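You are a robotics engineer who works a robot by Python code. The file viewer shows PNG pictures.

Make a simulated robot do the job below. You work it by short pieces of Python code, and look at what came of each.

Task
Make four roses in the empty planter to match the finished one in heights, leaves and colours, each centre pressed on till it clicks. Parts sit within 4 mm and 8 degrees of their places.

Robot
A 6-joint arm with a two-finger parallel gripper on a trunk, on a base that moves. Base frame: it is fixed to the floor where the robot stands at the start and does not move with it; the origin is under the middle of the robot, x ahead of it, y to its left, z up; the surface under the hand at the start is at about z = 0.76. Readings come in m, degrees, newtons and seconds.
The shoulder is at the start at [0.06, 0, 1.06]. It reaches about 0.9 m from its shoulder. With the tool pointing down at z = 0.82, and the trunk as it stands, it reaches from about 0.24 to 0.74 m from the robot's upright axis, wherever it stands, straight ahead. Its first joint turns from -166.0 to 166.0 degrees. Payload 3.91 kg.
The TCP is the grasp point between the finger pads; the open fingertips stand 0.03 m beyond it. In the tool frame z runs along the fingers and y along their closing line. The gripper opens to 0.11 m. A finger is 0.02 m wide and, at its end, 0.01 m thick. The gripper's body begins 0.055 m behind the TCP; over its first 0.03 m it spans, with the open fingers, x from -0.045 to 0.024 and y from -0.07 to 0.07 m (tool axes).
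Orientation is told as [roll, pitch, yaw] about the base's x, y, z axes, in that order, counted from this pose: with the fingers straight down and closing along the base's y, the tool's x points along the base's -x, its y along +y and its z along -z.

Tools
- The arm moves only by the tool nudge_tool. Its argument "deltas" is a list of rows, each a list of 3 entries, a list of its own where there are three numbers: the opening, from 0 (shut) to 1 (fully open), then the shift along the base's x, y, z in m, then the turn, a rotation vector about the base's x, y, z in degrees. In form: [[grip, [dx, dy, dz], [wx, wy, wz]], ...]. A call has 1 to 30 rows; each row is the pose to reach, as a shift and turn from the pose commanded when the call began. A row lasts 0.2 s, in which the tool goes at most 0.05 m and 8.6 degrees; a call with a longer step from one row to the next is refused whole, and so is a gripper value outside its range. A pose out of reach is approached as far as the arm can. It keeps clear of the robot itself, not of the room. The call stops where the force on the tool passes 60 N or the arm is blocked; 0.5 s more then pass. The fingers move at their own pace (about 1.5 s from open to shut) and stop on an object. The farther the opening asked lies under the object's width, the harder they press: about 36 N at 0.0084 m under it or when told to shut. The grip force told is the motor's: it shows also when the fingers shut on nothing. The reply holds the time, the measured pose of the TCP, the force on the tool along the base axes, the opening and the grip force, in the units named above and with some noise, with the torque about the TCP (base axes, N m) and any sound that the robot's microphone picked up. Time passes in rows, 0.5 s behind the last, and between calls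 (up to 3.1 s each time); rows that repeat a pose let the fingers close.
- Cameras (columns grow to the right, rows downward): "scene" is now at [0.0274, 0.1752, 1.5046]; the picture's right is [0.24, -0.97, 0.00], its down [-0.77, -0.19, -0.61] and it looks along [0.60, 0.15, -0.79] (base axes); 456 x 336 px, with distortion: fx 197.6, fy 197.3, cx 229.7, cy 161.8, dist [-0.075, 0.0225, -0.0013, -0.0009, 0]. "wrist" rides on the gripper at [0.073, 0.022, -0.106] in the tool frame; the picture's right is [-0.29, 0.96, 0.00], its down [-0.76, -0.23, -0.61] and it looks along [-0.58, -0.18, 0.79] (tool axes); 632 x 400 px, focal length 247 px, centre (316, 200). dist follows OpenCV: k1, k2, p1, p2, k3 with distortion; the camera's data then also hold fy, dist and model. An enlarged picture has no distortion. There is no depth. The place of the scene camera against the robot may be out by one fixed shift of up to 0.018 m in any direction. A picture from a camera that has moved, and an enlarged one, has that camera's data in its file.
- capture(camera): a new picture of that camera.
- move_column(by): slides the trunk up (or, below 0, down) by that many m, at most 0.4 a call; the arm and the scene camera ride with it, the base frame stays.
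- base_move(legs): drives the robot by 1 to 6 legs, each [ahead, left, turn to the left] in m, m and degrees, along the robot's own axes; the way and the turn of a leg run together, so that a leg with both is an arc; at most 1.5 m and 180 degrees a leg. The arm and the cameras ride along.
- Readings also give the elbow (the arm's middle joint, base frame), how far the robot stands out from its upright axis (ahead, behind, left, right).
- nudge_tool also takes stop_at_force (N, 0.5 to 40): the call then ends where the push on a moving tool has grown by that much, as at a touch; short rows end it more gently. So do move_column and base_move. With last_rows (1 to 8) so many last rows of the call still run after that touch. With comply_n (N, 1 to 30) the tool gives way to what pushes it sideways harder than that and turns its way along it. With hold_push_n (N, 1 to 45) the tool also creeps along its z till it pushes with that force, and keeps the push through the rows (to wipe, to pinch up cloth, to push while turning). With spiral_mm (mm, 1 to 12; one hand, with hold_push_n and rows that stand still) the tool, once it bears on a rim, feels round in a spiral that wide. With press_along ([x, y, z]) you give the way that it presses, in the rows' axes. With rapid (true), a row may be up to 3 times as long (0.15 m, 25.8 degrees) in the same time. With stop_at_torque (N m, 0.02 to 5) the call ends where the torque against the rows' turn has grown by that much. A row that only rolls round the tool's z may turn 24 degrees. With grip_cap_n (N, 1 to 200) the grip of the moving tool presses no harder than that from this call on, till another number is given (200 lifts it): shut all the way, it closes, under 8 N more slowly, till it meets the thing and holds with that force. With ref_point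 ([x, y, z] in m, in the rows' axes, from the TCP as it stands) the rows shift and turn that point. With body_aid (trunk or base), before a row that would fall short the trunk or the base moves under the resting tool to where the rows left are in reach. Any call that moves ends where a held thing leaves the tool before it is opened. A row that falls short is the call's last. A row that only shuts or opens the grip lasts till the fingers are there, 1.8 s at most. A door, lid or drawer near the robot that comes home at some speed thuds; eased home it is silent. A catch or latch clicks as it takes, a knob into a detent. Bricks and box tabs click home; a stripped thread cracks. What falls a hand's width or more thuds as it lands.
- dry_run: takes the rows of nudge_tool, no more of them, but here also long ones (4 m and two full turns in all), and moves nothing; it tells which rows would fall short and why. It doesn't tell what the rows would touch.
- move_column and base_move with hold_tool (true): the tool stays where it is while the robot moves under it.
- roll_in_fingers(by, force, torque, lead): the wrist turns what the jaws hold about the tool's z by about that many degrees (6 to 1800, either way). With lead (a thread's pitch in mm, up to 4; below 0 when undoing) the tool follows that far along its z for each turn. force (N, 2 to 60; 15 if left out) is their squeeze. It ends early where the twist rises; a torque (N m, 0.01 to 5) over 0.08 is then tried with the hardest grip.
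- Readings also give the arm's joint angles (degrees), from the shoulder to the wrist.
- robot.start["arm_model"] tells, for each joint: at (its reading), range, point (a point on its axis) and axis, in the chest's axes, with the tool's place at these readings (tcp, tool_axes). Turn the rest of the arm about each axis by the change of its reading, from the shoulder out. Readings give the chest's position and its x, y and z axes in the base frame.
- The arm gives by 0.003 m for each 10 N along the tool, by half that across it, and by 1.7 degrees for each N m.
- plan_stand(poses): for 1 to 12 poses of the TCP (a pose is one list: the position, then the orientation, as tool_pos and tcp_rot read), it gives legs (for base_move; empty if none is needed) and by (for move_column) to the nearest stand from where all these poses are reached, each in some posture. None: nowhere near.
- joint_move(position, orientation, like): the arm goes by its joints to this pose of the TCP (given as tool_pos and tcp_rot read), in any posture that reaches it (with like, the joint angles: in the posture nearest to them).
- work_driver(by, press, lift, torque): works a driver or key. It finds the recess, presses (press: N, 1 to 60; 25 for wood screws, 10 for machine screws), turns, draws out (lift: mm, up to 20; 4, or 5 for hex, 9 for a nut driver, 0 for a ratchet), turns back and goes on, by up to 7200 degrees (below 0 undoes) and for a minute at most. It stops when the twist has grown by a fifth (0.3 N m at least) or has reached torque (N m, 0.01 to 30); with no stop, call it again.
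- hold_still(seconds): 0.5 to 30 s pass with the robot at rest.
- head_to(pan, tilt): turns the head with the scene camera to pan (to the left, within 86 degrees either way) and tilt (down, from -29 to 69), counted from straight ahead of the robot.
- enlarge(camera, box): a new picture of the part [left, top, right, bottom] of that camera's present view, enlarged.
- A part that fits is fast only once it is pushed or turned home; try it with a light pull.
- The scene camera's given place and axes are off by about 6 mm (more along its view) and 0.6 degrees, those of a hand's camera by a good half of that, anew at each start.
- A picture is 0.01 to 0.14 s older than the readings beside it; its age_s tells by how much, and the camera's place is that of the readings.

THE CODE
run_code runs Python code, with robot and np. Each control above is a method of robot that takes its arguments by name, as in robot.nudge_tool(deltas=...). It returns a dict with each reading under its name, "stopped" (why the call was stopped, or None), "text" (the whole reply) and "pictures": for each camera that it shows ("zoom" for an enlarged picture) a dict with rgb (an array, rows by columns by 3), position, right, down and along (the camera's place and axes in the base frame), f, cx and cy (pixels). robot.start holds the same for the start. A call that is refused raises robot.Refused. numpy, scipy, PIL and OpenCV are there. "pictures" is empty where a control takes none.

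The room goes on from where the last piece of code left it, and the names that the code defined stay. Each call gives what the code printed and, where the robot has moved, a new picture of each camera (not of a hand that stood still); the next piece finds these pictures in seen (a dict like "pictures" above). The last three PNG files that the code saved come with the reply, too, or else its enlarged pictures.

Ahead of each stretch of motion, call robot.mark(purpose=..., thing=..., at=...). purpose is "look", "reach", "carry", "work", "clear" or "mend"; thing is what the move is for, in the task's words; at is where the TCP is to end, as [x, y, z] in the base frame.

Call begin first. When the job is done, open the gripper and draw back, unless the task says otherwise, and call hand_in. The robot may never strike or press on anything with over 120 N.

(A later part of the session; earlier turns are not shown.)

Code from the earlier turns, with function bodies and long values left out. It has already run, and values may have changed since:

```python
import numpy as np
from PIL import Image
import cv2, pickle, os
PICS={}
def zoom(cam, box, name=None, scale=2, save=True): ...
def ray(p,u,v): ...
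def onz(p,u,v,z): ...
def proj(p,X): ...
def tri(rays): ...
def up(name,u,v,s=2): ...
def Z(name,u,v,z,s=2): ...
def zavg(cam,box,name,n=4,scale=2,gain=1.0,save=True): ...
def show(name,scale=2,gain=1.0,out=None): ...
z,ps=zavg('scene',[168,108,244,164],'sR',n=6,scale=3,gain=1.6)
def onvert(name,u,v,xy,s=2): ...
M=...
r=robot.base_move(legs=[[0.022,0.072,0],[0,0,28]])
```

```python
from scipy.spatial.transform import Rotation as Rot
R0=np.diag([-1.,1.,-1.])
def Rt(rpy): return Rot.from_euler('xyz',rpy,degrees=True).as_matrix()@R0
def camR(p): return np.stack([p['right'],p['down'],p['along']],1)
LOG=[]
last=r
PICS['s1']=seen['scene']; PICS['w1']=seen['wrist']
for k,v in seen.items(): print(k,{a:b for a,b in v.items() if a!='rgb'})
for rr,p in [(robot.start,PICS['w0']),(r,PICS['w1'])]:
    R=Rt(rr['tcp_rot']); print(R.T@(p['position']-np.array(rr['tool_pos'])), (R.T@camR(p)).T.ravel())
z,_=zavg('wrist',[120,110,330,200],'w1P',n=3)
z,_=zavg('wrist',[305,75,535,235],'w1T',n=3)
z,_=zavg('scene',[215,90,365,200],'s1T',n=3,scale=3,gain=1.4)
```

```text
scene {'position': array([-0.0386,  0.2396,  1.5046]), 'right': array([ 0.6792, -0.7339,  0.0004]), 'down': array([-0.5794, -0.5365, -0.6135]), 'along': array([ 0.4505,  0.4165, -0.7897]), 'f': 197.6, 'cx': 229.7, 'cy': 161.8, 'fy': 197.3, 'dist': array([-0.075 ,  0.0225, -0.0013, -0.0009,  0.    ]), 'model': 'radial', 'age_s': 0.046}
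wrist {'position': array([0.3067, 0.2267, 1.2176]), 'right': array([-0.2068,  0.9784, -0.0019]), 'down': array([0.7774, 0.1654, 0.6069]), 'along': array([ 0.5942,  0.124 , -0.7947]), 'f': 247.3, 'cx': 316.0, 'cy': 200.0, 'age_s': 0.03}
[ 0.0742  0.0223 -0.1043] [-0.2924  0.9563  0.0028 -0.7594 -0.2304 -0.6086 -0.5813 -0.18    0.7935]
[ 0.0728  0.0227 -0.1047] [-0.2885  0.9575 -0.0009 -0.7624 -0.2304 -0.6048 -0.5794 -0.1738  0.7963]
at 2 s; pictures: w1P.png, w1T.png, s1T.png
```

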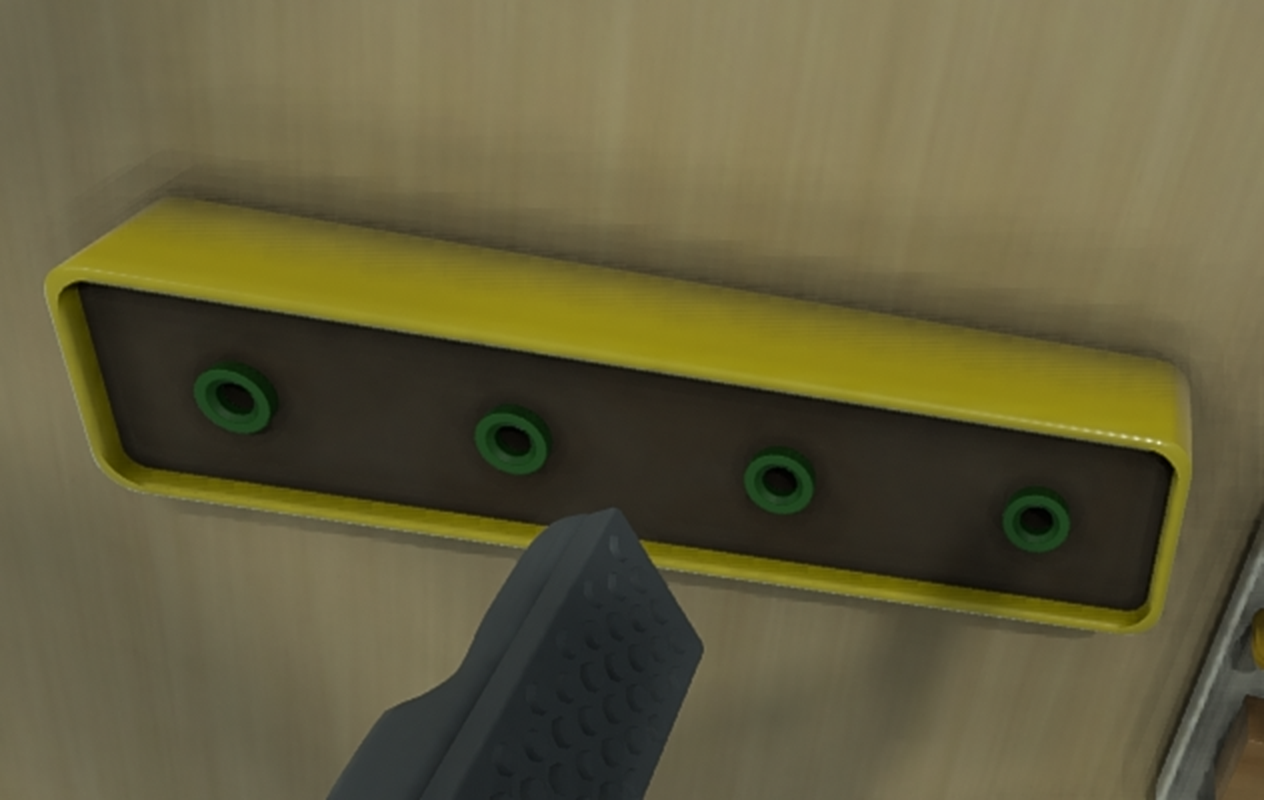

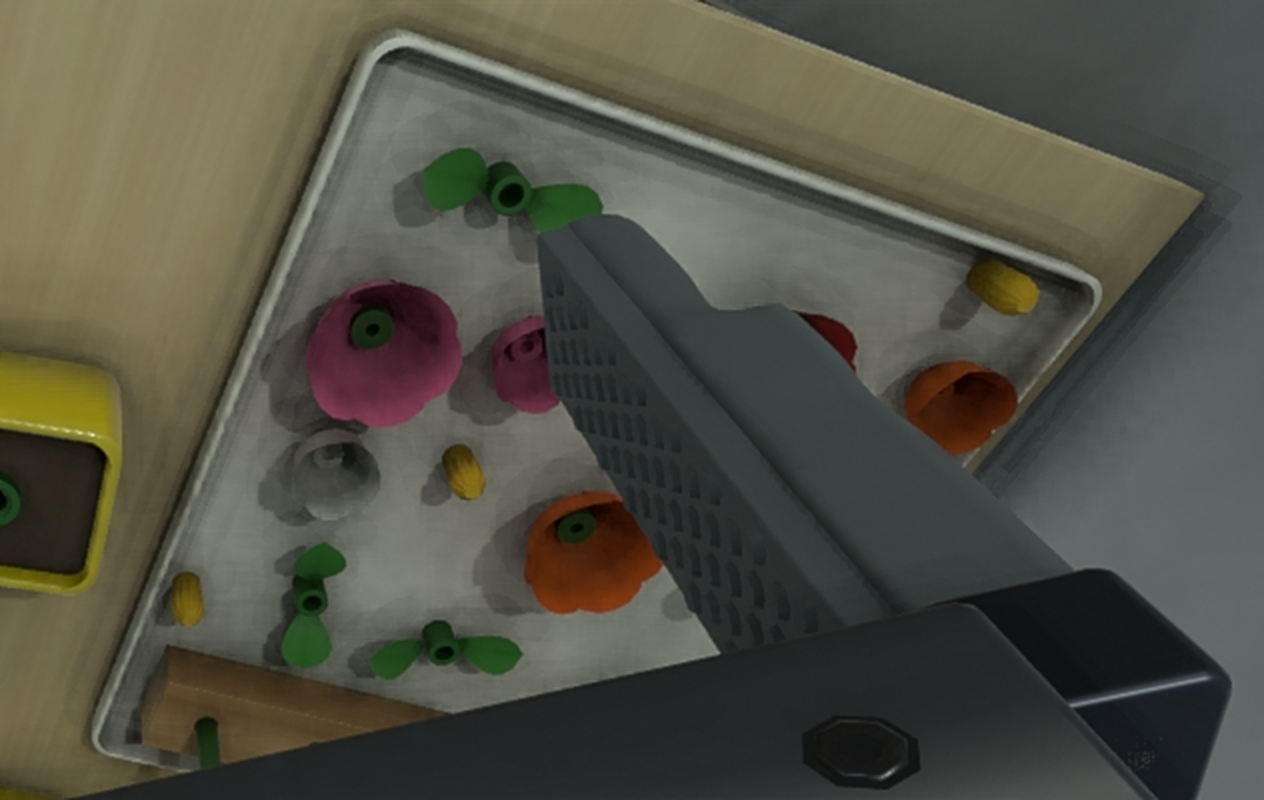

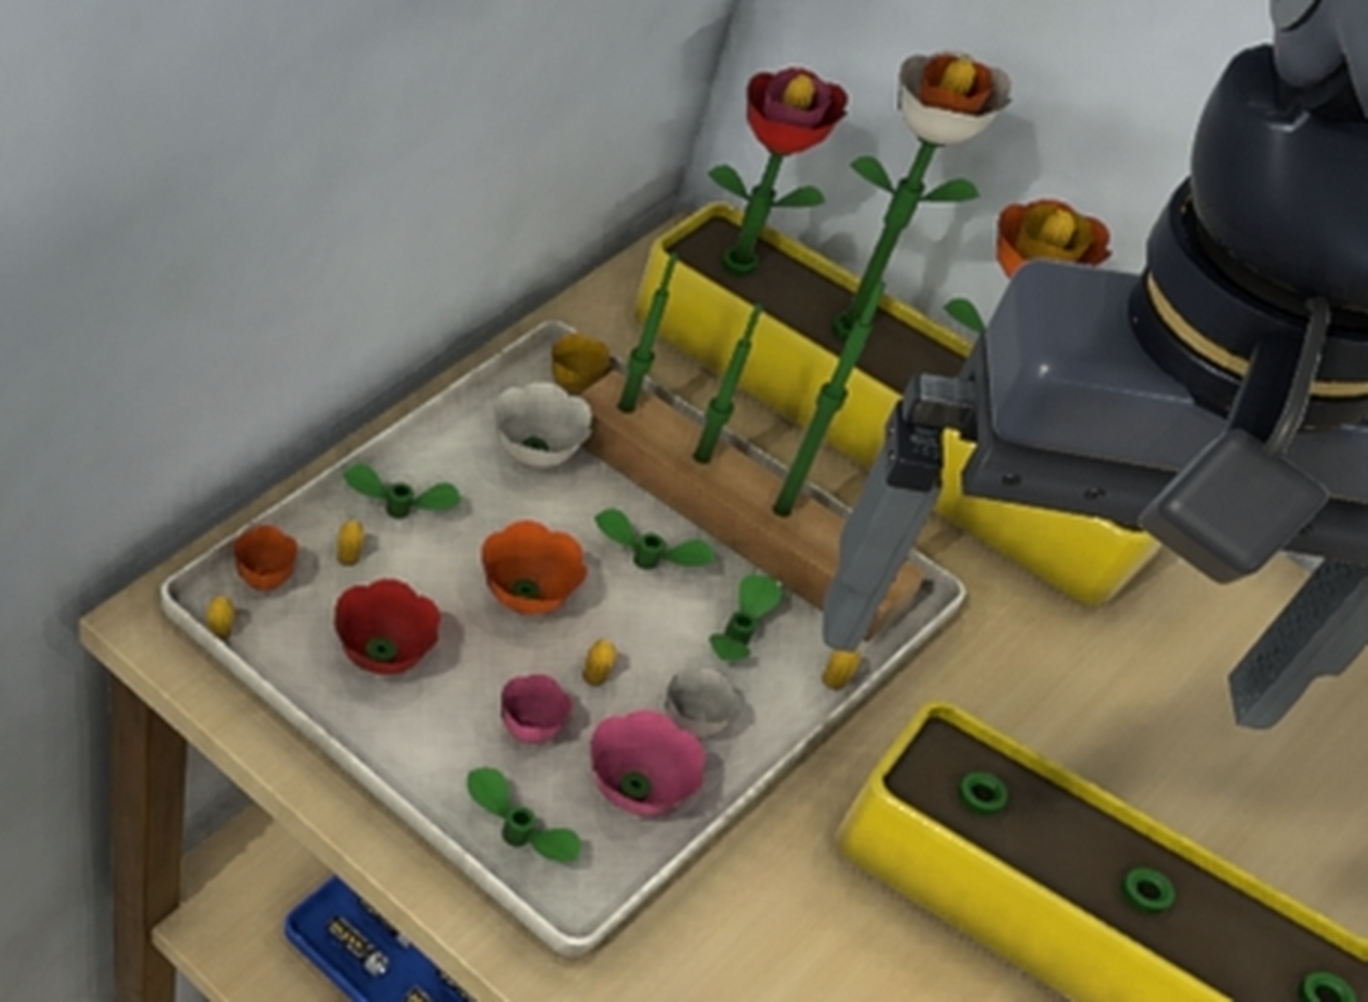

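```python
from scipy import ndimage as ndi
from scipy.optimize import least_squares
OBS=[]   # (cam, pos, R, feature, x, y, sigma, tag)
def blob(p,u,v,rad,ch=1,frac=0.5):
    a=p['rgb'][...,ch].astype(float); S=4
    u0,v0=int(round(u)),int(round(v)); R=int(rad*2.2)+2
    x0,y0=max(0,u0-R),max(0,v0-R)
    sub=a[y0:v0+R+1,x0:u0+R+1]
    sub=cv2.resize(sub,None,fx=S,fy=S,interpolation=cv2.INTER_CUBIC)
    yy,xx=np.mgrid[:sub.shape[0],:sub.shape[1]]; xx=(xx+.5)/S-.5+x0; yy=(yy+.5)/S-.5+y0
    for it in range(3):
        d=np.hypot(xx-u,yy-v)
        lo=np.percentile(sub[d<rad*0.7],50); hi=np.percentile(sub[(d>rad*1.15)&(d<rad*1.6)],35)
        m=(sub<lo+frac*(hi-lo))&(d<rad*1.6)
        m=ndi.binary_opening(m,iterations=2)
        L,n=ndi.label(m)
        if n==0: return None
        k=np.argmax([((L==i+1)&(d<rad*0.8)).sum() for i in range(n)])+1
        m=ndi.binary_fill_holes(L==k)
        u,v=xx[m].mean(),yy[m].mean()
    return u,v,np.sqrt(m.sum()/np.pi)/S
def addobs(cam,p,feat,u,v,sig=0.5,tag=''):
    OBS.append(dict(cam=cam,pos=np.array(p['position'],float),R=camR(p),feat=feat,x=(u-p['cx'])/p['f'],y=(v-p['cy'])/p['f'],sig=sig/p['f'],tag=tag))
def crop_mark(items,fn,size=40,S=4):
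    tiles=[]
    for p,u,v,rr,lab in items:
        M=np.array([[S,0,-(u)*S+size*S/2],[0,S,-(v)*S+size*S/2]],float)
        t=cv2.warpAffine(np.clip(p['rgb']*1.7,0,255).astype(np.uint8),M,(size*S,size*S),flags=cv2.INTER_CUBIC)
        cv2.circle(t,(size*S//2,size*S//2),1,(255,0,0),-1)
        if rr: cv2.circle(t,(size*S//2,size*S//2),int(rr*S),(255,255,0),1)
        cv2.putText(t,lab,(2,12),0,0.4,(255,255,255),1); tiles.append(t)
    n=min(7,len(tiles))
    while len(tiles)%n: tiles.append(np.zeros_like(tiles[0]))
    Image.fromarray(np.vstack([np.hstack(tiles[i:i+n]) for i in range(0,len(tiles),n)])).save(fn)
picks=[('wrist','wB',2,{'h1':(1028,320,18),'h3':(476,480,14),'h4':(226,551,14)}),
('wrist','wA',2,{'Opink':(958,234,9),'leafC':(902,637,13),'leafB':(1114,625,13)}),
('wrist','w1P',2,{'h1':(1036,519,14),'h2':(779,480,15),'h3':(513,439,16),'h4':(235,397,17)}),
('wrist','w1T',2,{'Opink':(372,329,5),'leafC':(311,601,8),'leafB':(443,652,8),'leafD':(511,194,10),'Oorange':(577,528,5)}),
('scene','sC',2,{'h1':(157,249,11),'h2':(339,283,11),'h3':(525,316,11),'h4':(717,351,11)}),
('scene','sB',2,{'Opink':(630,444,5),'leafC':(679,232,8),'leafB':(561,185,8),'leafD':(525,530,8),'leafA':(280,235,8),'Oorange':(450,285,5),'Ored':(317,411,5)})]
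items=[]
for cam,nm,s,D in picks:
    for f,(u,v,rd) in D.items():
        b=blob(PICS[nm],(u+.5)/s-.5,(v+.5)/s-.5,rd/s)
        addobs(cam,PICS[nm],f,b[0],b[1],tag=nm); items.append((PICS[nm],b[0],b[1],b[2],nm+' '+f))
crop_mark(items,'chk.png')
```

```text
at 2 s; pictures: chk.png
```

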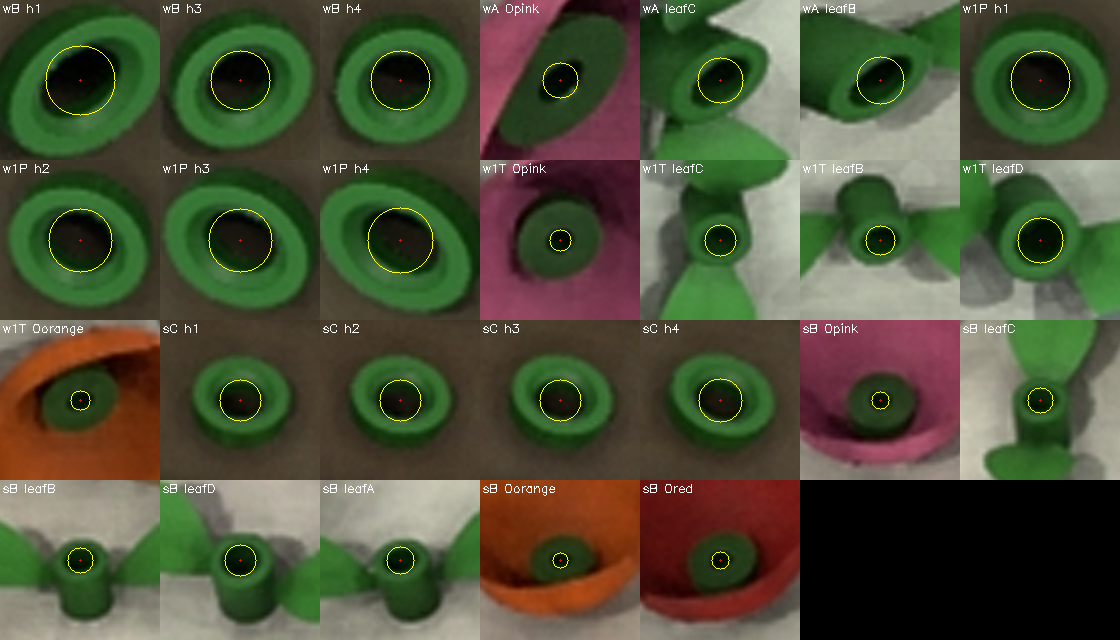

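```python
def ring(p,u,v,rad):
    a=p['rgb'][...,1].astype(float)-0.5*p['rgb'][...,0]; S=4
    u0,v0=int(round(u)),int(round(v)); R=int(rad*1.6)+2
    x0,y0=max(0,u0-R),max(0,v0-R)
    sub=cv2.resize(a[y0:v0+R+1,x0:u0+R+1],None,fx=S,fy=S,interpolation=cv2.INTER_CUBIC)
    yy,xx=np.mgrid[:sub.shape[0],:sub.shape[1]]; xx=(xx+.5)/S-.5+x0; yy=(yy+.5)/S-.5+y0
    d=np.hypot(xx-u,yy-v)
    hi=np.percentile(sub[d<rad*1.1],88)
    m=(sub>0.72*hi)&(d<rad*1.45)
    L,n=ndi.label(m); k=np.argmax([(L==i+1).sum() for i in range(n)])+1
    pts=np.argwhere(L==k)[:,::-1].astype(np.int32)
    hull=cv2.convexHull(pts); mm=np.zeros(m.shape,np.uint8); cv2.fillConvexPoly(mm,hull,1); m=mm>0
    return xx[m].mean(),yy[m].mean(),np.sqrt(m.sum()/np.pi)/S
OBS=[]; items=[]
for cam,nm,s,D in picks:
    for f,(u,v,rd) in D.items():
        b=(ring(PICS[nm],(u+.5)/s-.5,(v+.5)/s-.5,rd/s*2.3) if f[0]=='h' else blob(PICS[nm],(u+.5)/s-.5,(v+.5)/s-.5,rd/s))
        addobs(cam,PICS[nm],f,b[0],b[1],tag=nm)
        if f[0]=='h': items.append((PICS[nm],b[0],b[1],b[2],nm+' '+f))
def zoom_at(cam,full,u,v,name=None,k=6,n=2):
    H,W=full['rgb'].shape[:2]; w,h=W/k,H/k
    l=int(np.clip(round(u-w/2),0,W-np.ceil(w))); t=int(np.clip(round(v-h/2),0,H-np.ceil(h)))
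    z,_=zavg(cam,[l,t,l+np.ceil(w),t+np.ceil(h)],name or '_tmp',n=n,save=False)
    return z
def scene_guess(f):
    ob=[o for o in OBS if o['feat']==f and o['cam']=='scene'][0]
    d=ob['R']@np.array([ob['x'],ob['y'],1]); zz=0.81 if f[0]=='h' else (0.785 if f[0]=='l' else 0.778)
    return ob['pos']+d*(zz-ob['pos'][2])/d[2]
for f in ['h1','h2','h3','h4','Opink','Oorange','Ored','leafA','leafB','leafC','leafD']:
    X=scene_guess(f); u,v=proj(PICS['s1'],X)[0]
    z=zoom_at('scene',PICS['s1'],u,v); u,v=proj(z,X)[0]; sc=z['f']/np.dot(X-z['position'],z['along'])
    b=ring(z,u,v,0.011*sc) if f[0]=='h' else blob(z,u,v,(0.004 if f[0]=='l' else 0.0025)*sc)
    addobs('scene',z,f,b[0],b[1],tag='s1'); items.append((z,b[0],b[1],b[2],'s1 '+f))
crop_mark(items,'chk.png',size=50,S=3)
```

```text
at 2 s; pictures: chk.png
```

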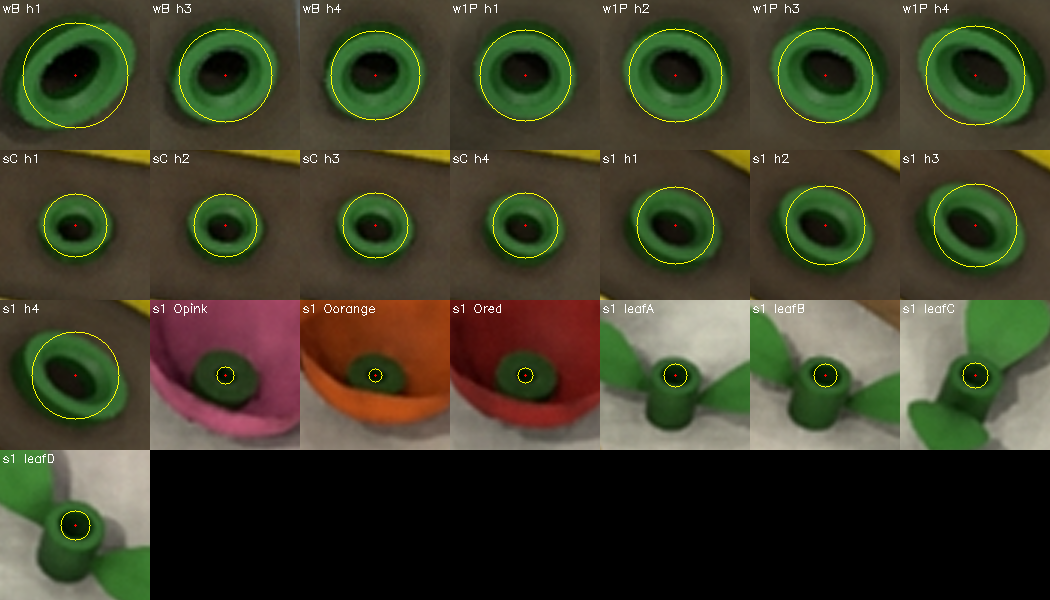

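```python
CAL={'wrist':np.zeros(6),'scene':np.zeros(6),'shift':np.zeros(3),'shift2':np.zeros(3)}
FEAT={}
def heading_of(o):
    return o.get('hd',0.0)
for o in OBS: o['hd']=0.0 if o['tag'] in('wA','wB','sB','sC') else 28.73
def corr(cam,pos,R,cal,hd=28.73):
    c=cal[cam]; P=pos+R@c[:3]; RR=R@Rot.from_rotvec(c[3:]).as_matrix()
    if cam=='scene':
        P=P+Rot.from_euler('z',hd,degrees=True).apply(cal['shift'])+cal['shift2']
    return P,RR
def ba(verbose=True,groups=None):
    global CAL,FEAT,COV
    feats=sorted({o['feat'] for o in OBS})
    x0=[CAL['wrist'],CAL['scene'],CAL['shift'],CAL['shift2']]
    for f in feats:
        if f not in FEAT:
            o=[o for o in OBS if o['feat']==f][0]; d=o['R']@np.array([o['x'],o['y'],1]); FEAT[f]=o['pos']+d*(0.8-o['pos'][2])/d[2]
        x0.append(FEAT[f])
    x0=np.concatenate(x0); idx={f:18+3*i for i,f in enumerate(feats)}
    groups=groups or GROUPS
    def res(x):
        cal={'wrist':x[:6],'scene':x[6:12],'shift':x[12:15],'shift2':x[15:18]}
        Rw=Rot.from_rotvec(x[3:6]).as_matrix(); Rs=Rot.from_rotvec(x[9:12]).as_matrix()
        r=[]
        for o in OBS:
            if o['cam']=='wrist': P=o['pos']+o['R']@x[:3]; RR=o['R']@Rw
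            else:
                h=np.radians(o.get('hd',28.73)); c,s=np.cos(h),np.sin(h)
                P=o['pos']+o['R']@x[6:9]+np.array([c*x[12]-s*x[13],s*x[12]+c*x[13],x[14]])+x[15:18]; RR=o['R']@Rs
            q=RR.T@(x[idx[o['feat']]:idx[o['feat']]+3]-P)
            r+=[(q[0]/q[2]-o['x'])/o['sig'],(q[1]/q[2]-o['y'])/o['sig']]
        r+=list(x[:3]/0.003)+list(x[3:6]/np.radians(0.35))+list(x[6:9]/0.006)+list(x[9:12]/np.radians(0.6))+list(x[12:15]/0.01)+list(x[15:18]/0.01)
        for g in groups:
            g=[f for f in g if f in idx]
            for a,b in zip(g[:-1],g[1:]): r.append((x[idx[a]+2]-x[idx[b]+2])/0.0002)
        return np.array(r)
    s=least_squares(res,x0,x_scale=0.001,loss='soft_l1',f_scale=2.0)
    x=s.x; CAL={'wrist':x[:6],'scene':x[6:12],'shift':x[12:15],'shift2':x[15:18]}
    COV=np.linalg.inv(s.jac.T@s.jac); sd=np.sqrt(np.diag(COV))
    for f in feats: FEAT[f]=x[idx[f]:idx[f]+3]
    rr=res(x)[:2*len(OBS)].reshape(-1,2)
    if verbose:
        print('rms',np.sqrt((rr**2).mean()))
        print('wrist t',x[:3]*1e3,'+-',sd[:3]*1e3,' r',np.degrees(x[3:6]),'+-',np.degrees(sd[3:6]))
        print('scene t',x[6:9]*1e3,' r',np.degrees(x[9:12]),'shift',x[12:15]*1e3,x[15:18]*1e3)
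        for f in feats: print(f,FEAT[f],np.round(sd[idx[f]:idx[f]+3]*1e3,2))
        for o,q in zip(OBS,rr):
            if np.abs(q).max()>2: print('  res',o['tag'],o['feat'],np.round(q,1))
GROUPS=[['h1','h2','h3','h4'],['leafA','leafB','leafC','leafD'],['Opink','Oorange','Ored','Owhite']]
ba()
print([np.linalg.norm(FEAT['h%d'%i]-FEAT['h%d'%(i+1)]) for i in (1,2,3)])
```

```text
rms 0.18948256887991508
wrist t [ 0.9886 -0.0414  0.0256] +- [2.1381 2.9203 2.9815]  r [-0.2558  0.2188  0.4193] +- [0.1697 0.1814 0.2036]
scene t [ 0.5918  1.0606 -1.0568]  r [ 0.1459 -0.0072 -0.2015] shift [-3.6501 -2.6118  0.5083] [-11.2371 -10.0288   0.5083]
Oorange [0.5508 0.4849 0.7713] [5.3  4.28 4.39]
Opink [0.4819 0.3688 0.7713] [4.58 3.45 4.39]
Ored [0.4627 0.5178 0.7713] [4.73 4.2  4.4 ]
h1 [0.5599 0.2361 0.816 ] [4.86 3.27 4.01]
h2 [0.5618 0.1558 0.816 ] [4.83 3.13 4.01]
h3 [0.5636 0.0757 0.816 ] [4.82 3.09 4.01]
h4 [ 0.5655 -0.0045  0.816 ] [4.84 3.16 4.01]
leafA [0.5577 0.5782 0.7776] [5.44 4.79 4.32]
leafB [0.6233 0.4508 0.7776] [5.7  4.32 4.32]
leafC [0.6079 0.3831 0.7776] [5.49 3.96 4.31]
leafD [0.421  0.3982 0.7776] [4.14 3.36 4.32]
[np.float64(0.08035709524992381), np.float64(0.08010753282732862), np.float64(0.08019979390432551)]
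at 2 s; pictures: none, as the robot has not moved
```

```python
z=zoom_at('wrist',PICS['w1'],220,190,'fL0'); show('fL0',2,2.2)
z=zoom_at('wrist',PICS['w1'],420,140,'fR0'); show('fR0',2,2.2)
def cp(p,cam,hd=28.73):
    P,R=corr(cam,np.array(p['position'],float),camR(p),CAL,hd)
    q=dict(p); q['position']=P; q['right'],q['down'],q['along']=R.T
    return q
def CP(name): 
    cam='scene' if name[0]=='s' else 'wrist'
    return cp(PICS[name],cam,0.0 if name in('s0','sA','sA2','sB','sC','sD','sE','sF','sG','sR') else 28.73)
def up(name,u,v,s=2): return ray(CP(name),(u+0.5)/s-0.5,(v+0.5)/s-0.5)
print('s4 tip',tri([up('sR',1019,133,3),up('wC',1219,399,2)]))
print('s4 base',tri([up('sR',1029,592,3),up('wC',835,146,2),up('w1T',206,726,2)]))
print('s3 base',tri([up('sR',849,545,3),up('wC',981,122,2)]))
print('s2 base',tri([up('sR',673,499,3),up('wC',1131,97,2)]))
for n,(b,c,m,t) in {'s1':((501,453),(483,347),(459,220),(445,144)),'s2':((673,499),(660,390),(642,267),(633,189)),'s3':((849,545),(831,300),(821,165),(813,81)),'s4':((1029,592),(1024,350),(1021,214),(1019,128))}.items():
    B=Z('sR',*b,0.792,3)
    print(n,B,[np.round(onvert('sR',*q,B,3),4) for q in (c,m,t)])
print('table corner',tri([up('sG',122,105,2),up('w1T',1203,193,2),up('s1T',80,622,3)]))
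```

```text
s4 tip (array([0.6767, 0.3516, 0.9523]), [0.0002399582687223959, 0.00023995826872219258])
s4 base (array([0.6777, 0.3517, 0.7905]), [0.000623181846903545, 0.000719864187477576, 0.00011527138648413636])
s3 base (array([0.6833, 0.4067, 0.7902]), [0.000756868114989149, 0.0007568681149890159])
s2 base (array([0.6887, 0.4617, 0.79  ]), [0.0007724056611358389, 0.00077240566113596])
s1 [0.6914 0.5154 0.792 ] [array([0.833 , 0.0004]), array([0.879 , 0.0003]), array([0.9049, 0.0002])]
s2 [0.6858 0.4606 0.792 ] [array([0.8343, 0.0004]), array([ 0.8789, -0.    ]), array([0.9055, 0.0003])]
s3 [0.6806 0.4059 0.792 ] [array([0.8836, 0.0004]), array([0.9286, 0.0005]), array([0.9549, 0.0002])]
s4 [0.6754 0.3512 0.792 ] [array([0.8828, 0.0001]), array([0.9283, 0.0001]), array([0.9552, 0.0001])]
table corner (array([0.3736, 0.6574, 0.7578]), [0.001259045478570215, 0.000505260362191394, 0.0009622953698734489])
at 2 s; pictures: fL0.png, fR0.png
```

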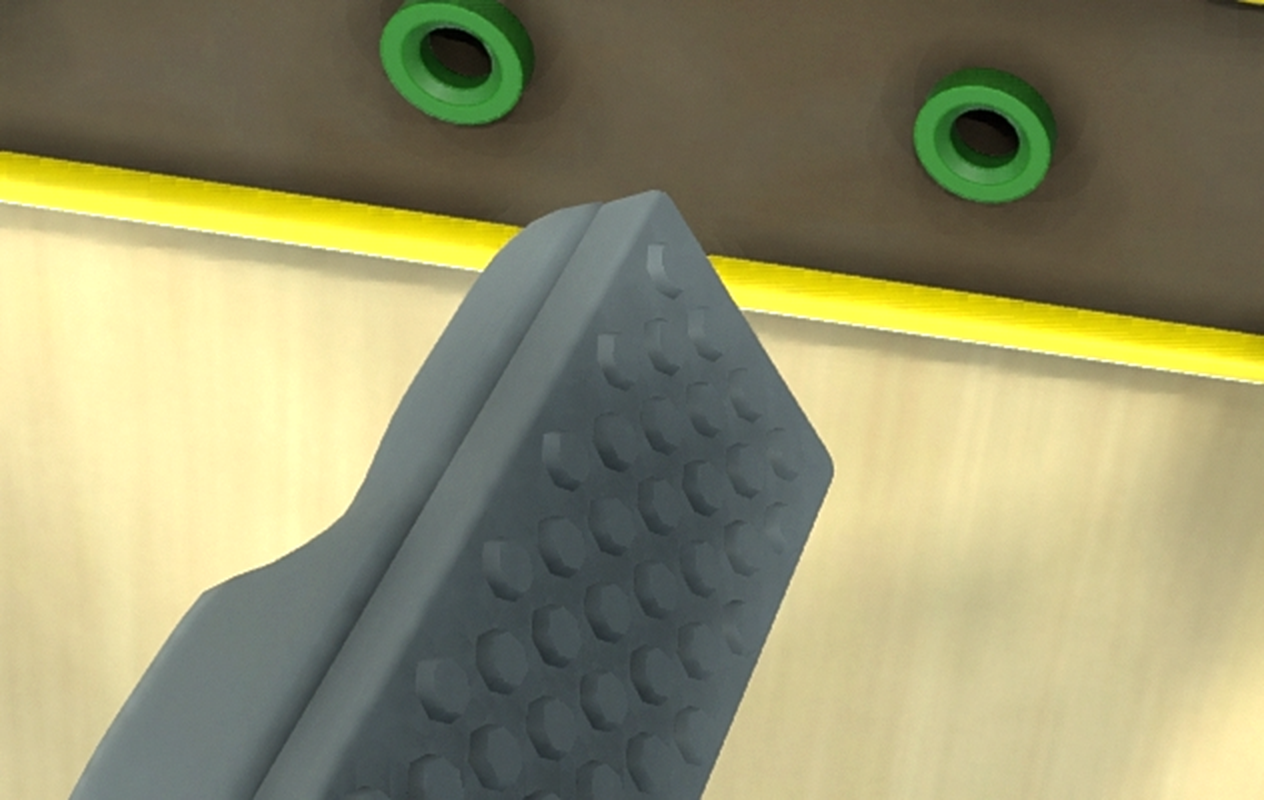

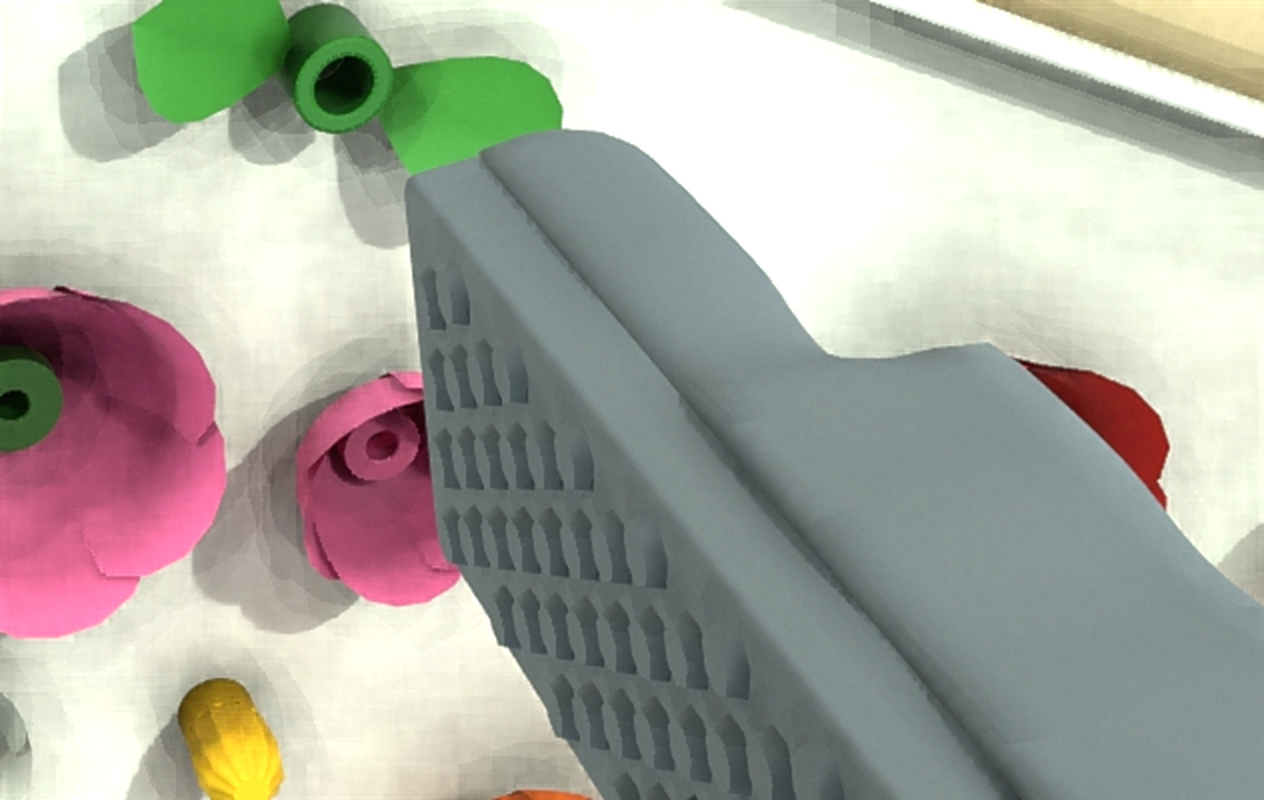

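```python
MOUNT=[]
def addmount(rr,p):
    R=Rt(rr['tcp_rot']); MOUNT.append((R.T@(np.array(p['position'])-np.array(rr['tool_pos'])), R.T@camR(p)))
addmount(robot.start,PICS['w0']); addmount(r,PICS['w1'])
def mount():
    t=np.mean([m[0] for m in MOUNT],0); R=Rot.from_matrix([m[1] for m in MOUNT]).mean().as_matrix(); return t,R
def toolpose(p):
    t,Rm=mount(); R=camR(p)@Rm.T; U,_,Vt=np.linalg.svd(R); R=U@Vt
    return np.array(p['position'])-R@t, R
def tray_(name,u,v,s=2):
    P,R=toolpose(PICS[name]); o,d=up(name,u,v,s); return R.T@(o-P), R.T@d
def onplane(od,ax,val):
    o,d=od; return o+d*(val-o[ax])/d[ax]
for n,u,v,y in [('fL0',659,188,-0.055),('fL0',835,465,-0.055),('fR0',407,178,0.055),('fR0',444,560,0.055)]:
    print(n,onplane(tray_(n,u,v),1,y),onplane(tray_(n,u,v),2,0.03))
for u,v in [(480,151),(570,130),(640,150),(720,222),(825,353),(990,343),(1180,525),(1264,608)]:
    print('R outline',onplane(tray_('fR0',u,v),0,0.01))
for u,v in [(1080,570),(1110,572),(1230,680),(1070,708),(965,603),(1160,800)]:
    print('carriage',onplane(tray_('w1T',u,v),2,-0.055),onplane(tray_('w1T',u,v),0,0.024))
for u,v in [(88,333),(131,270),(490,196),(541,260)]:
    print('housing',onplane(tray_('w1',u,v,1),2,-0.055),onplane(tray_('w1',u,v,1),0,0.024))
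# stem sizes
pz=CP('sR')
def wid(name,u1,u2,v,X,s=3):
    p=CP(name); return (u2-u1)/s/p['f']*np.dot(np.array(X)-p['position'],p['along'])
print('lower',wid('sR',1010,1045,500,[0.677,0.352,0.83]),'collar',wid('sR',999,1049,360,[0.677,0.352,0.88]),'mid',wid('sR',1007,1037,270,[0.677,0.352,0.9]),'tip',wid('sR',1011,1029,170,[0.677,0.352,0.94]))
print('outer',wid('sR',316,533,820,[0.55,0.485,0.795]),'inner',wid('sR',759,895,950,[0.54,0.37,0.79]),'centre',wid('sR',1029,1081,790,[0.62,0.33,0.775]),'leafhub',wid('sR',618,668,715,[0.62,0.45,0.775]))
```

```text
fL0 [ 0.0133 -0.055   0.028 ] [ 0.0124 -0.0562  0.03  ]
fL0 [-0.0057 -0.055   0.0282] [-0.0068 -0.0561  0.03  ]
fR0 [0.0117 0.055  0.0307] [0.0121 0.0548 0.03  ]
fR0 [-0.0089  0.055   0.0308] [-0.0084  0.0548  0.03  ]
R outline [0.01   0.0595 0.0352]
R outline [0.01   0.0636 0.0347]
R outline [0.01   0.0654 0.0305]
R outline [0.01   0.0657 0.0212]
R outline [0.01   0.065  0.0076]
R outline [0.01   0.0702 0.005 ]
R outline [ 0.01    0.0701 -0.0107]
R outline [ 0.01    0.07   -0.0167]
carriage [ 0.0258  0.0589 -0.055 ] [ 0.024   0.0603 -0.0531]
carriage [ 0.0252  0.0604 -0.055 ] [ 0.024   0.0613 -0.0537]
carriage [ 0.0157  0.0677 -0.055 ] [ 0.024   0.0613 -0.0621]
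carriage [ 0.0161  0.0599 -0.055 ] [ 0.024   0.0548 -0.0619]
carriage [ 0.0253  0.0537 -0.055 ] [ 0.024   0.0546 -0.0536]
carriage [ 0.0068  0.066  -0.055 ] [ 0.024   0.055  -0.0678]
housing [-0.0026 -0.1009 -0.055 ] [ 0.024  -0.0573 -0.0723]
housing [ 0.0273 -0.0523 -0.055 ] [ 0.024  -0.0578 -0.0514]
housing [ 0.0249  0.0546 -0.055 ] [ 0.024   0.0552 -0.0541]
housing [-0.007   0.0729 -0.055 ] [ 0.024   0.0538 -0.0741]
lower 0.009609608619517183 collar 0.013163672078137635 mid 0.007762761590372578 tip 0.004495126966411544
outer 0.05781503863034963 inner 0.03548634916857731 centre 0.014366894636261238 leafhub 0.014070920387051928
at 2 s; pictures: none, as the robot has not moved
```

```python
FOBS=[]  # finger corners: (x,y normalised, tool x, tool y)
def addf(name,u,v,s,tx,ty):
    p=PICS[name]; FOBS.append((((u+.5)/s-.5-p['cx'])/p['f'],((v+.5)/s-.5-p['cy'])/p['f'],tx,ty))
addf('fL0',659,188,2,0.01,-0.055); addf('fL0',835,465,2,-0.01,-0.055); addf('fR0',407,178,2,0.01,0.055); addf('fR0',444,560,2,-0.01,0.055)
def ba(verbose=True,groups=None,only=None):
    global CAL,FEAT,COV
    feats=sorted({o['feat'] for o in OBS})
    x0=[CAL['wrist'],CAL['scene'],CAL['shift'],CAL['shift2']]
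    for f in feats:
        if f not in FEAT:
            o=[o for o in OBS if o['feat']==f][0]; d=o['R']@np.array([o['x'],o['y'],1]); FEAT[f]=o['pos']+d*(0.8-o['pos'][2])/d[2]
        x0.append(FEAT[f])
    x0=np.concatenate(x0+[[0.03,0.01]]); idx={f:18+3*i for i,f in enumerate(feats)}
    groups=groups or GROUPS; mt,mR=mount()
    W=np.array([o['cam']=='wrist' for o in OBS]); POS=np.array([o['pos'] for o in OBS]); RS=np.array([o['R'] for o in OBS])
    HD=np.radians([o.get('hd',28.73) for o in OBS]); XY=np.array([[o['x'],o['y']] for o in OBS]); SG=np.array([o['sig'] for o in OBS])
    I=np.array([idx[o['feat']] for o in OBS])
    def res(x):
        Rw=Rot.from_rotvec(x[3:6]).as_matrix(); Rs=Rot.from_rotvec(x[9:12]).as_matrix()
        c,s=np.cos(HD),np.sin(HD)
        Pw=POS+RS@x[:3]; Ps=POS+RS@x[6:9]+np.stack([c*x[12]-s*x[13],s*x[12]+c*x[13],0*c+x[14]],1)+x[15:18]
        P=np.where(W[:,None],Pw,Ps); RR=np.where(W[:,None,None],RS@Rw,RS@Rs)
        X=np.stack([x[I],x[I+1],x[I+2]],1); q=np.einsum('nji,nj->ni',RR,X-P)
        r=list(((q[:,:2]/q[:,2:]-XY)/SG[:,None]).ravel())
        for fx,fy,tx,ty in FOBS:
            q=(mR@Rw).T@(np.array([np.sign(tx)*x[-1],ty,x[-2]])-mt-mR@x[:3])
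            r+=[(q[0]/q[2]-fx)/0.003,(q[1]/q[2]-fy)/0.003]
        r+=[(x[-2]-0.03)/0.001,(x[-1]-0.01)/0.001]
        r+=list(x[:3]/0.003)+list(x[3:6]/np.radians(0.35))+list(x[6:9]/0.006)+list(x[9:12]/np.radians(0.6))+list(x[12:15]/0.01)+list(x[15:18]/0.01)
        for g in groups:
            g=[f for f in g if f in idx]
            for a,b in zip(g[:-1],g[1:]): r.append((x[idx[a]+2]-x[idx[b]+2])/0.0002)
        return np.array(r)
    s=least_squares(res,x0,x_scale=0.001,loss='soft_l1',f_scale=2.0)
    x=s.x; CAL={'wrist':x[:6],'scene':x[6:12],'shift':x[12:15],'shift2':x[15:18]}
    COV=np.linalg.inv(s.jac.T@s.jac); sd=np.sqrt(np.diag(COV))
    for f in feats: FEAT[f]=x[idx[f]:idx[f]+3]
    ra=res(x); rr=ra[:2*len(OBS)].reshape(-1,2)
    if verbose:
        print('rms',np.sqrt((rr**2).mean()),'finger res',np.round(ra[2*len(OBS):2*len(OBS)+2*len(FOBS)],1),x[-2:])
        print('wrist t',x[:3]*1e3,'+-',sd[:3]*1e3,' r',np.degrees(x[3:6]),'+-',np.degrees(sd[3:6]))
        print('scene t',x[6:9]*1e3,' r',np.degrees(x[9:12]),'shift',x[12:15]*1e3,x[15:18]*1e3)
        for f in feats:
            if only is None or f in only: print(f,FEAT[f],np.round(sd[idx[f]:idx[f]+3]*1e3,2))
        for o,q in zip(OBS,rr):
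            if np.abs(q).max()>2: print('  res',o['tag'],o['feat'],np.round(q,1))
ba()
def ori(az,tilt=0.0): return Rot.from_euler('z',az,degrees=True).as_matrix()@Rot.from_euler('y',-tilt,degrees=True).as_matrix()@R0
def cur():
    return toolpose(robot.capture(camera='wrist')['pictures']['wrist'])
def path(P0,R0_,wps,v=0.04,w=7.0,blend=0.03,vend=0.012,vstart=0.015):
    # wps: list of (pos,R,grip); returns rows of absolute poses, corners rounded, eased at both ends
    Ps=[np.array(P0)]+[np.array(q[0],float) for q in wps]; Rs=[R0_]+[q[1] for q in wps]; Gs=[q[2] for q in wps]
    pts=[];rots=[];gs=[]
    for i in range(len(wps)):
        dv=Rot.from_matrix(Rs[i+1]@Rs[i].T).as_rotvec(); L=max(np.linalg.norm(Ps[i+1]-Ps[i]),np.degrees(np.linalg.norm(dv))*v/w)
        n=max(2,int(np.ceil(L/0.001)))
        for t in np.arange(1 if i else 0,n+1)/n:
            pts.append(Ps[i]+t*(Ps[i+1]-Ps[i])); rots.append(Rot.from_matrix(Rot.from_rotvec(dv*t).as_matrix()@Rs[i]@R0_.T).as_rotvec()); gs.append(Gs[i])
    A=np.c_[np.array(pts),np.array(rots)]; N=len(A); k=int(blend/0.002)
    B=A.copy()
    for i in range(N):
        h=min(k,i,N-1-i); B[i]=A[i-h:i+h+1].mean(0)
    ds=np.maximum(np.linalg.norm(np.diff(B[:,:3],axis=0),axis=1),np.degrees(np.linalg.norm(np.diff(B[:,3:],axis=0),axis=1))*v/w)
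    S=np.r_[0,np.cumsum(ds)]; L=S[-1]; a=0.012
    sp=np.minimum(v,np.minimum(np.sqrt((vstart*.7)**2+2*a*S),np.sqrt((vend*.5)**2+2*a*0.7*(L-S))))
    T=np.r_[0,np.cumsum(ds/(0.5*(sp[1:]+sp[:-1])))]; n=max(1,int(np.ceil(T[-1])))
    out=[]
    for t in np.arange(1,n+1)/n*T[-1]:
        b=np.array([np.interp(t,T,B[:,j]) for j in range(6)]); i=min(N-1,int(np.searchsorted(T,t)))
        out.append((b[:3],Rot.from_rotvec(b[3:]).as_matrix()@R0_,gs[i]))
    return out
def rows_of(P0,R0_,poses):
    return [[float(g),[float(a) for a in (P-P0)],[float(a) for a in np.degrees(Rot.from_matrix(R@R0_.T).as_rotvec())]] for P,R,g in poses]
def gw(w): return float(np.clip(w/0.11,0,1))
def report(r,full=False):
    global last
    last=r
    if 'wrist' in r.get('pictures',{}):
        p=r['pictures']['wrist']
    else: p=robot.capture(camera='wrist')['pictures']['wrist']
    addmount(r,p); LOG.append((r['text'],p['position'],camR(p)))
    P,R=toolpose(p)
    keep=[l for l in r['text'].split('\n') if full or not l.startswith(('elbow','trunk','robot x','stands','chest','head'))]
    print(' | '.join(keep)); print('  pose',P,Rot.from_matrix(R@R0.T).as_euler('xyz',degrees=True).round(2),'stopped:',r['stopped'])
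    return P,R
def go(wps,dry=False,hold=0,pk={},**kw):
    P0,Rc=cur(); poses=path(P0,Rc,wps,**pk); poses+= [poses[-1]]*hold
    rows=rows_of(P0,Rc,poses)
    if dry:
        print(len(rows),'rows;',robot.dry_run(deltas=rows)['text']); return poses
    r=robot.nudge_tool(deltas=rows,**kw); P,R=report(r)
    print('  err mm',((P-poses[-1][0])*1e3).round(2),'deg',np.degrees(Rot.from_matrix(R@poses[-1][1].T).as_rotvec()).round(2))
    return r
SH=np.array([0.0744,0.1016,1.06])
def azim(X): return np.degrees(np.arctan2(X[1]-SH[1],X[0]-SH[0]))
print('s4 tip',tri([up('sR',1019,133,3),up('wC',1219,399,2)]))
print('s3 base',tri([up('sR',849,545,3),up('wC',981,122,2)]))
S3=np.array([0.680,0.4063,0.908]); Rg=ori(azim(S3),12)
T=S3-Rg@np.array([0,0,0.012])
ps=go([(T+[0,0,0.085],Rg,gw(0.035)),(T,Rg,gw(0.035))],dry=True)
```

```text
rms 0.18780091944219793 finger res [-0.   0.1  0.4  1.3 -0.2 -0.  -0.3 -1.1] [0.0299 0.0099]
wrist t [2.1243 1.3439 2.4325] +- [0.3751 0.7679 0.9651]  r [-0.2714  0.3083  0.3248] +- [0.1682 0.1118 0.0513]
scene t [ 0.4289  0.8387 -1.0109]  r [ 0.1548 -0.0843 -0.2966] shift [-3.1976 -2.0262  0.7835] [-11.2307 -10.1129   0.7835]
Oorange [0.5541 0.4888 0.7677] [2.08 1.35 1.82]
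Opink [0.4849 0.3718 0.7677] [1.65 0.93 1.81]
Ored [0.4654 0.5216 0.7677] [1.79 1.4  1.83]
h1 [0.5638 0.2385 0.8125] [1.46 0.78 1.35]
h2 [0.5659 0.1577 0.8125] [1.42 0.72 1.35]
h3 [0.5678 0.0771 0.8125] [1.39 0.73 1.34]
h4 [ 0.5699 -0.0035  0.8125] [1.38 0.8  1.35]
leafA [0.5608 0.5826 0.7741] [2.04 1.54 1.75]
leafB [0.627  0.4546 0.7741] [2.16 1.21 1.74]
leafC [0.6116 0.3865 0.7741] [2.04 1.02 1.73]
leafD [0.4236 0.4013 0.7741] [1.39 0.88 1.74]
s4 tip (array([0.6809, 0.3549, 0.9498]), [0.00024155757669857617, 0.00024155757669846287])
s3 base (array([0.6874, 0.4104, 0.7868]), [0.0007655572711532864, 0.0007655572711534685])
14 rows; every row is in reach
at 2 s; pictures: scene, wrist
```

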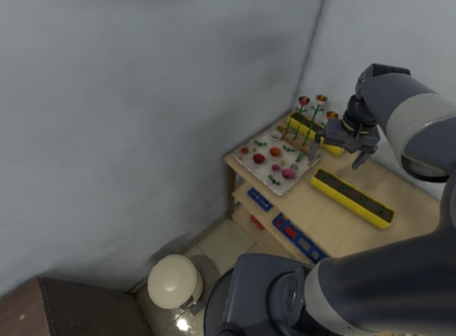

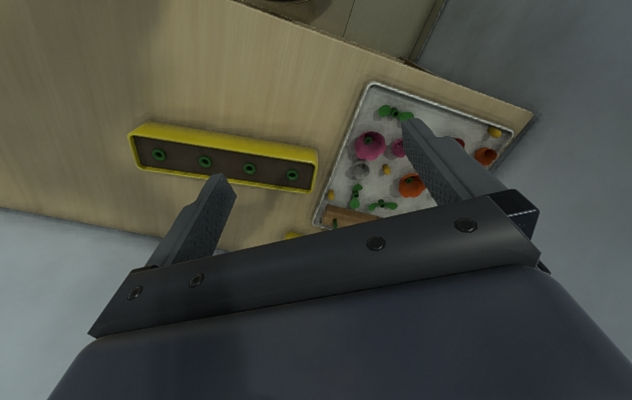

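```python
S3=np.array([0.685,0.4095,0.906]); Rg=ori(azim(S3),12)
T=S3-Rg@np.array([0,0,0.012])
robot.mark(purpose='reach', thing='tall stem', at=[float(a) for a in T])
r=go([(T+[0,0,0.08],Rg,gw(0.035))],hold=1)
```

```text
t: 5.7 | tool_pos: [0.6834, 0.4066, 0.9972] | tcp_rot: [0.2, -11.7, 26.7] | ft_force: [0.2, -0.2, 0.1] | moment: [0.02, 0.01, 0.03] | width: 0.0356 | gripper_force: 0.1 | joint angles: [2.1, 61.5, 0.0, 33.8, 0.1, 72.9, -0.3] | joints allow a turn about the tool's z of: [170.0, -170.0]
  pose [0.6837 0.407  0.9978] [  0.15 -11.79  26.83] stopped: None
  err mm [ 0.92 -1.33  0.1 ] deg [0.04 0.25 0.1 ]
at 6 s; pictures: scene, wrist
```

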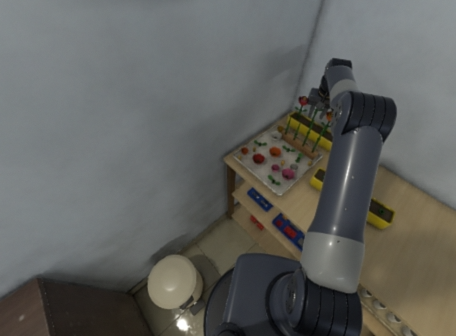

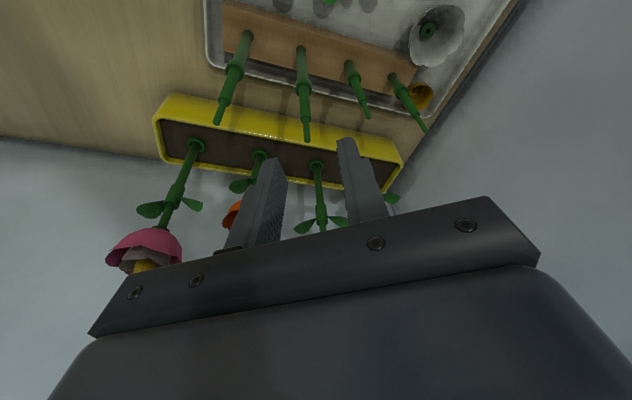

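```python
print(last['text'])
PICS['w2']=seen['wrist']; PICS['s2']=seen['scene']
z,_=zavg('wrist',[195,10,405,150],'w2A',n=2,gain=2.0)
z,_=zavg('wrist',[330,0,480,140],'w2B',n=2,gain=2.0)
z,_=zavg('wrist',[255,125,375,200],'w2F',n=2,gain=2.2)
```

```text
t: 5.7
tool_pos: [0.6834, 0.4066, 0.9972]
tcp_rot: [0.2, -11.7, 26.7]
ft_force: [0.2, -0.2, 0.1]
moment: [0.02, 0.01, 0.03]
width: 0.0356
gripper_force: 0.1
joint angles: [2.1, 61.5, 0.0, 33.8, 0.1, 72.9, -0.3]
elbow: [0.3459, 0.2377, 1.2614]
joints allow a turn about the tool's z of: [170.0, -170.0]
trunk travel left (down, up): [-0.5, 0.09]
robot x, y, heading: [0.0225, 0.074, 28.6]
stands out: [0.773, 0.296, 0.296, 0.296]
chest position: [0.0222, 0.0738, 1.0594]
chest axes: [[0.8775, 0.4796, -0.0013], [-0.4796, 0.8775, -0.0004], [0.0009, 0.001, 1.0]]
head pan, tilt: [14.1, 52.1]
at 6 s; pictures: w2A.png, w2B.png, w2F.png
```

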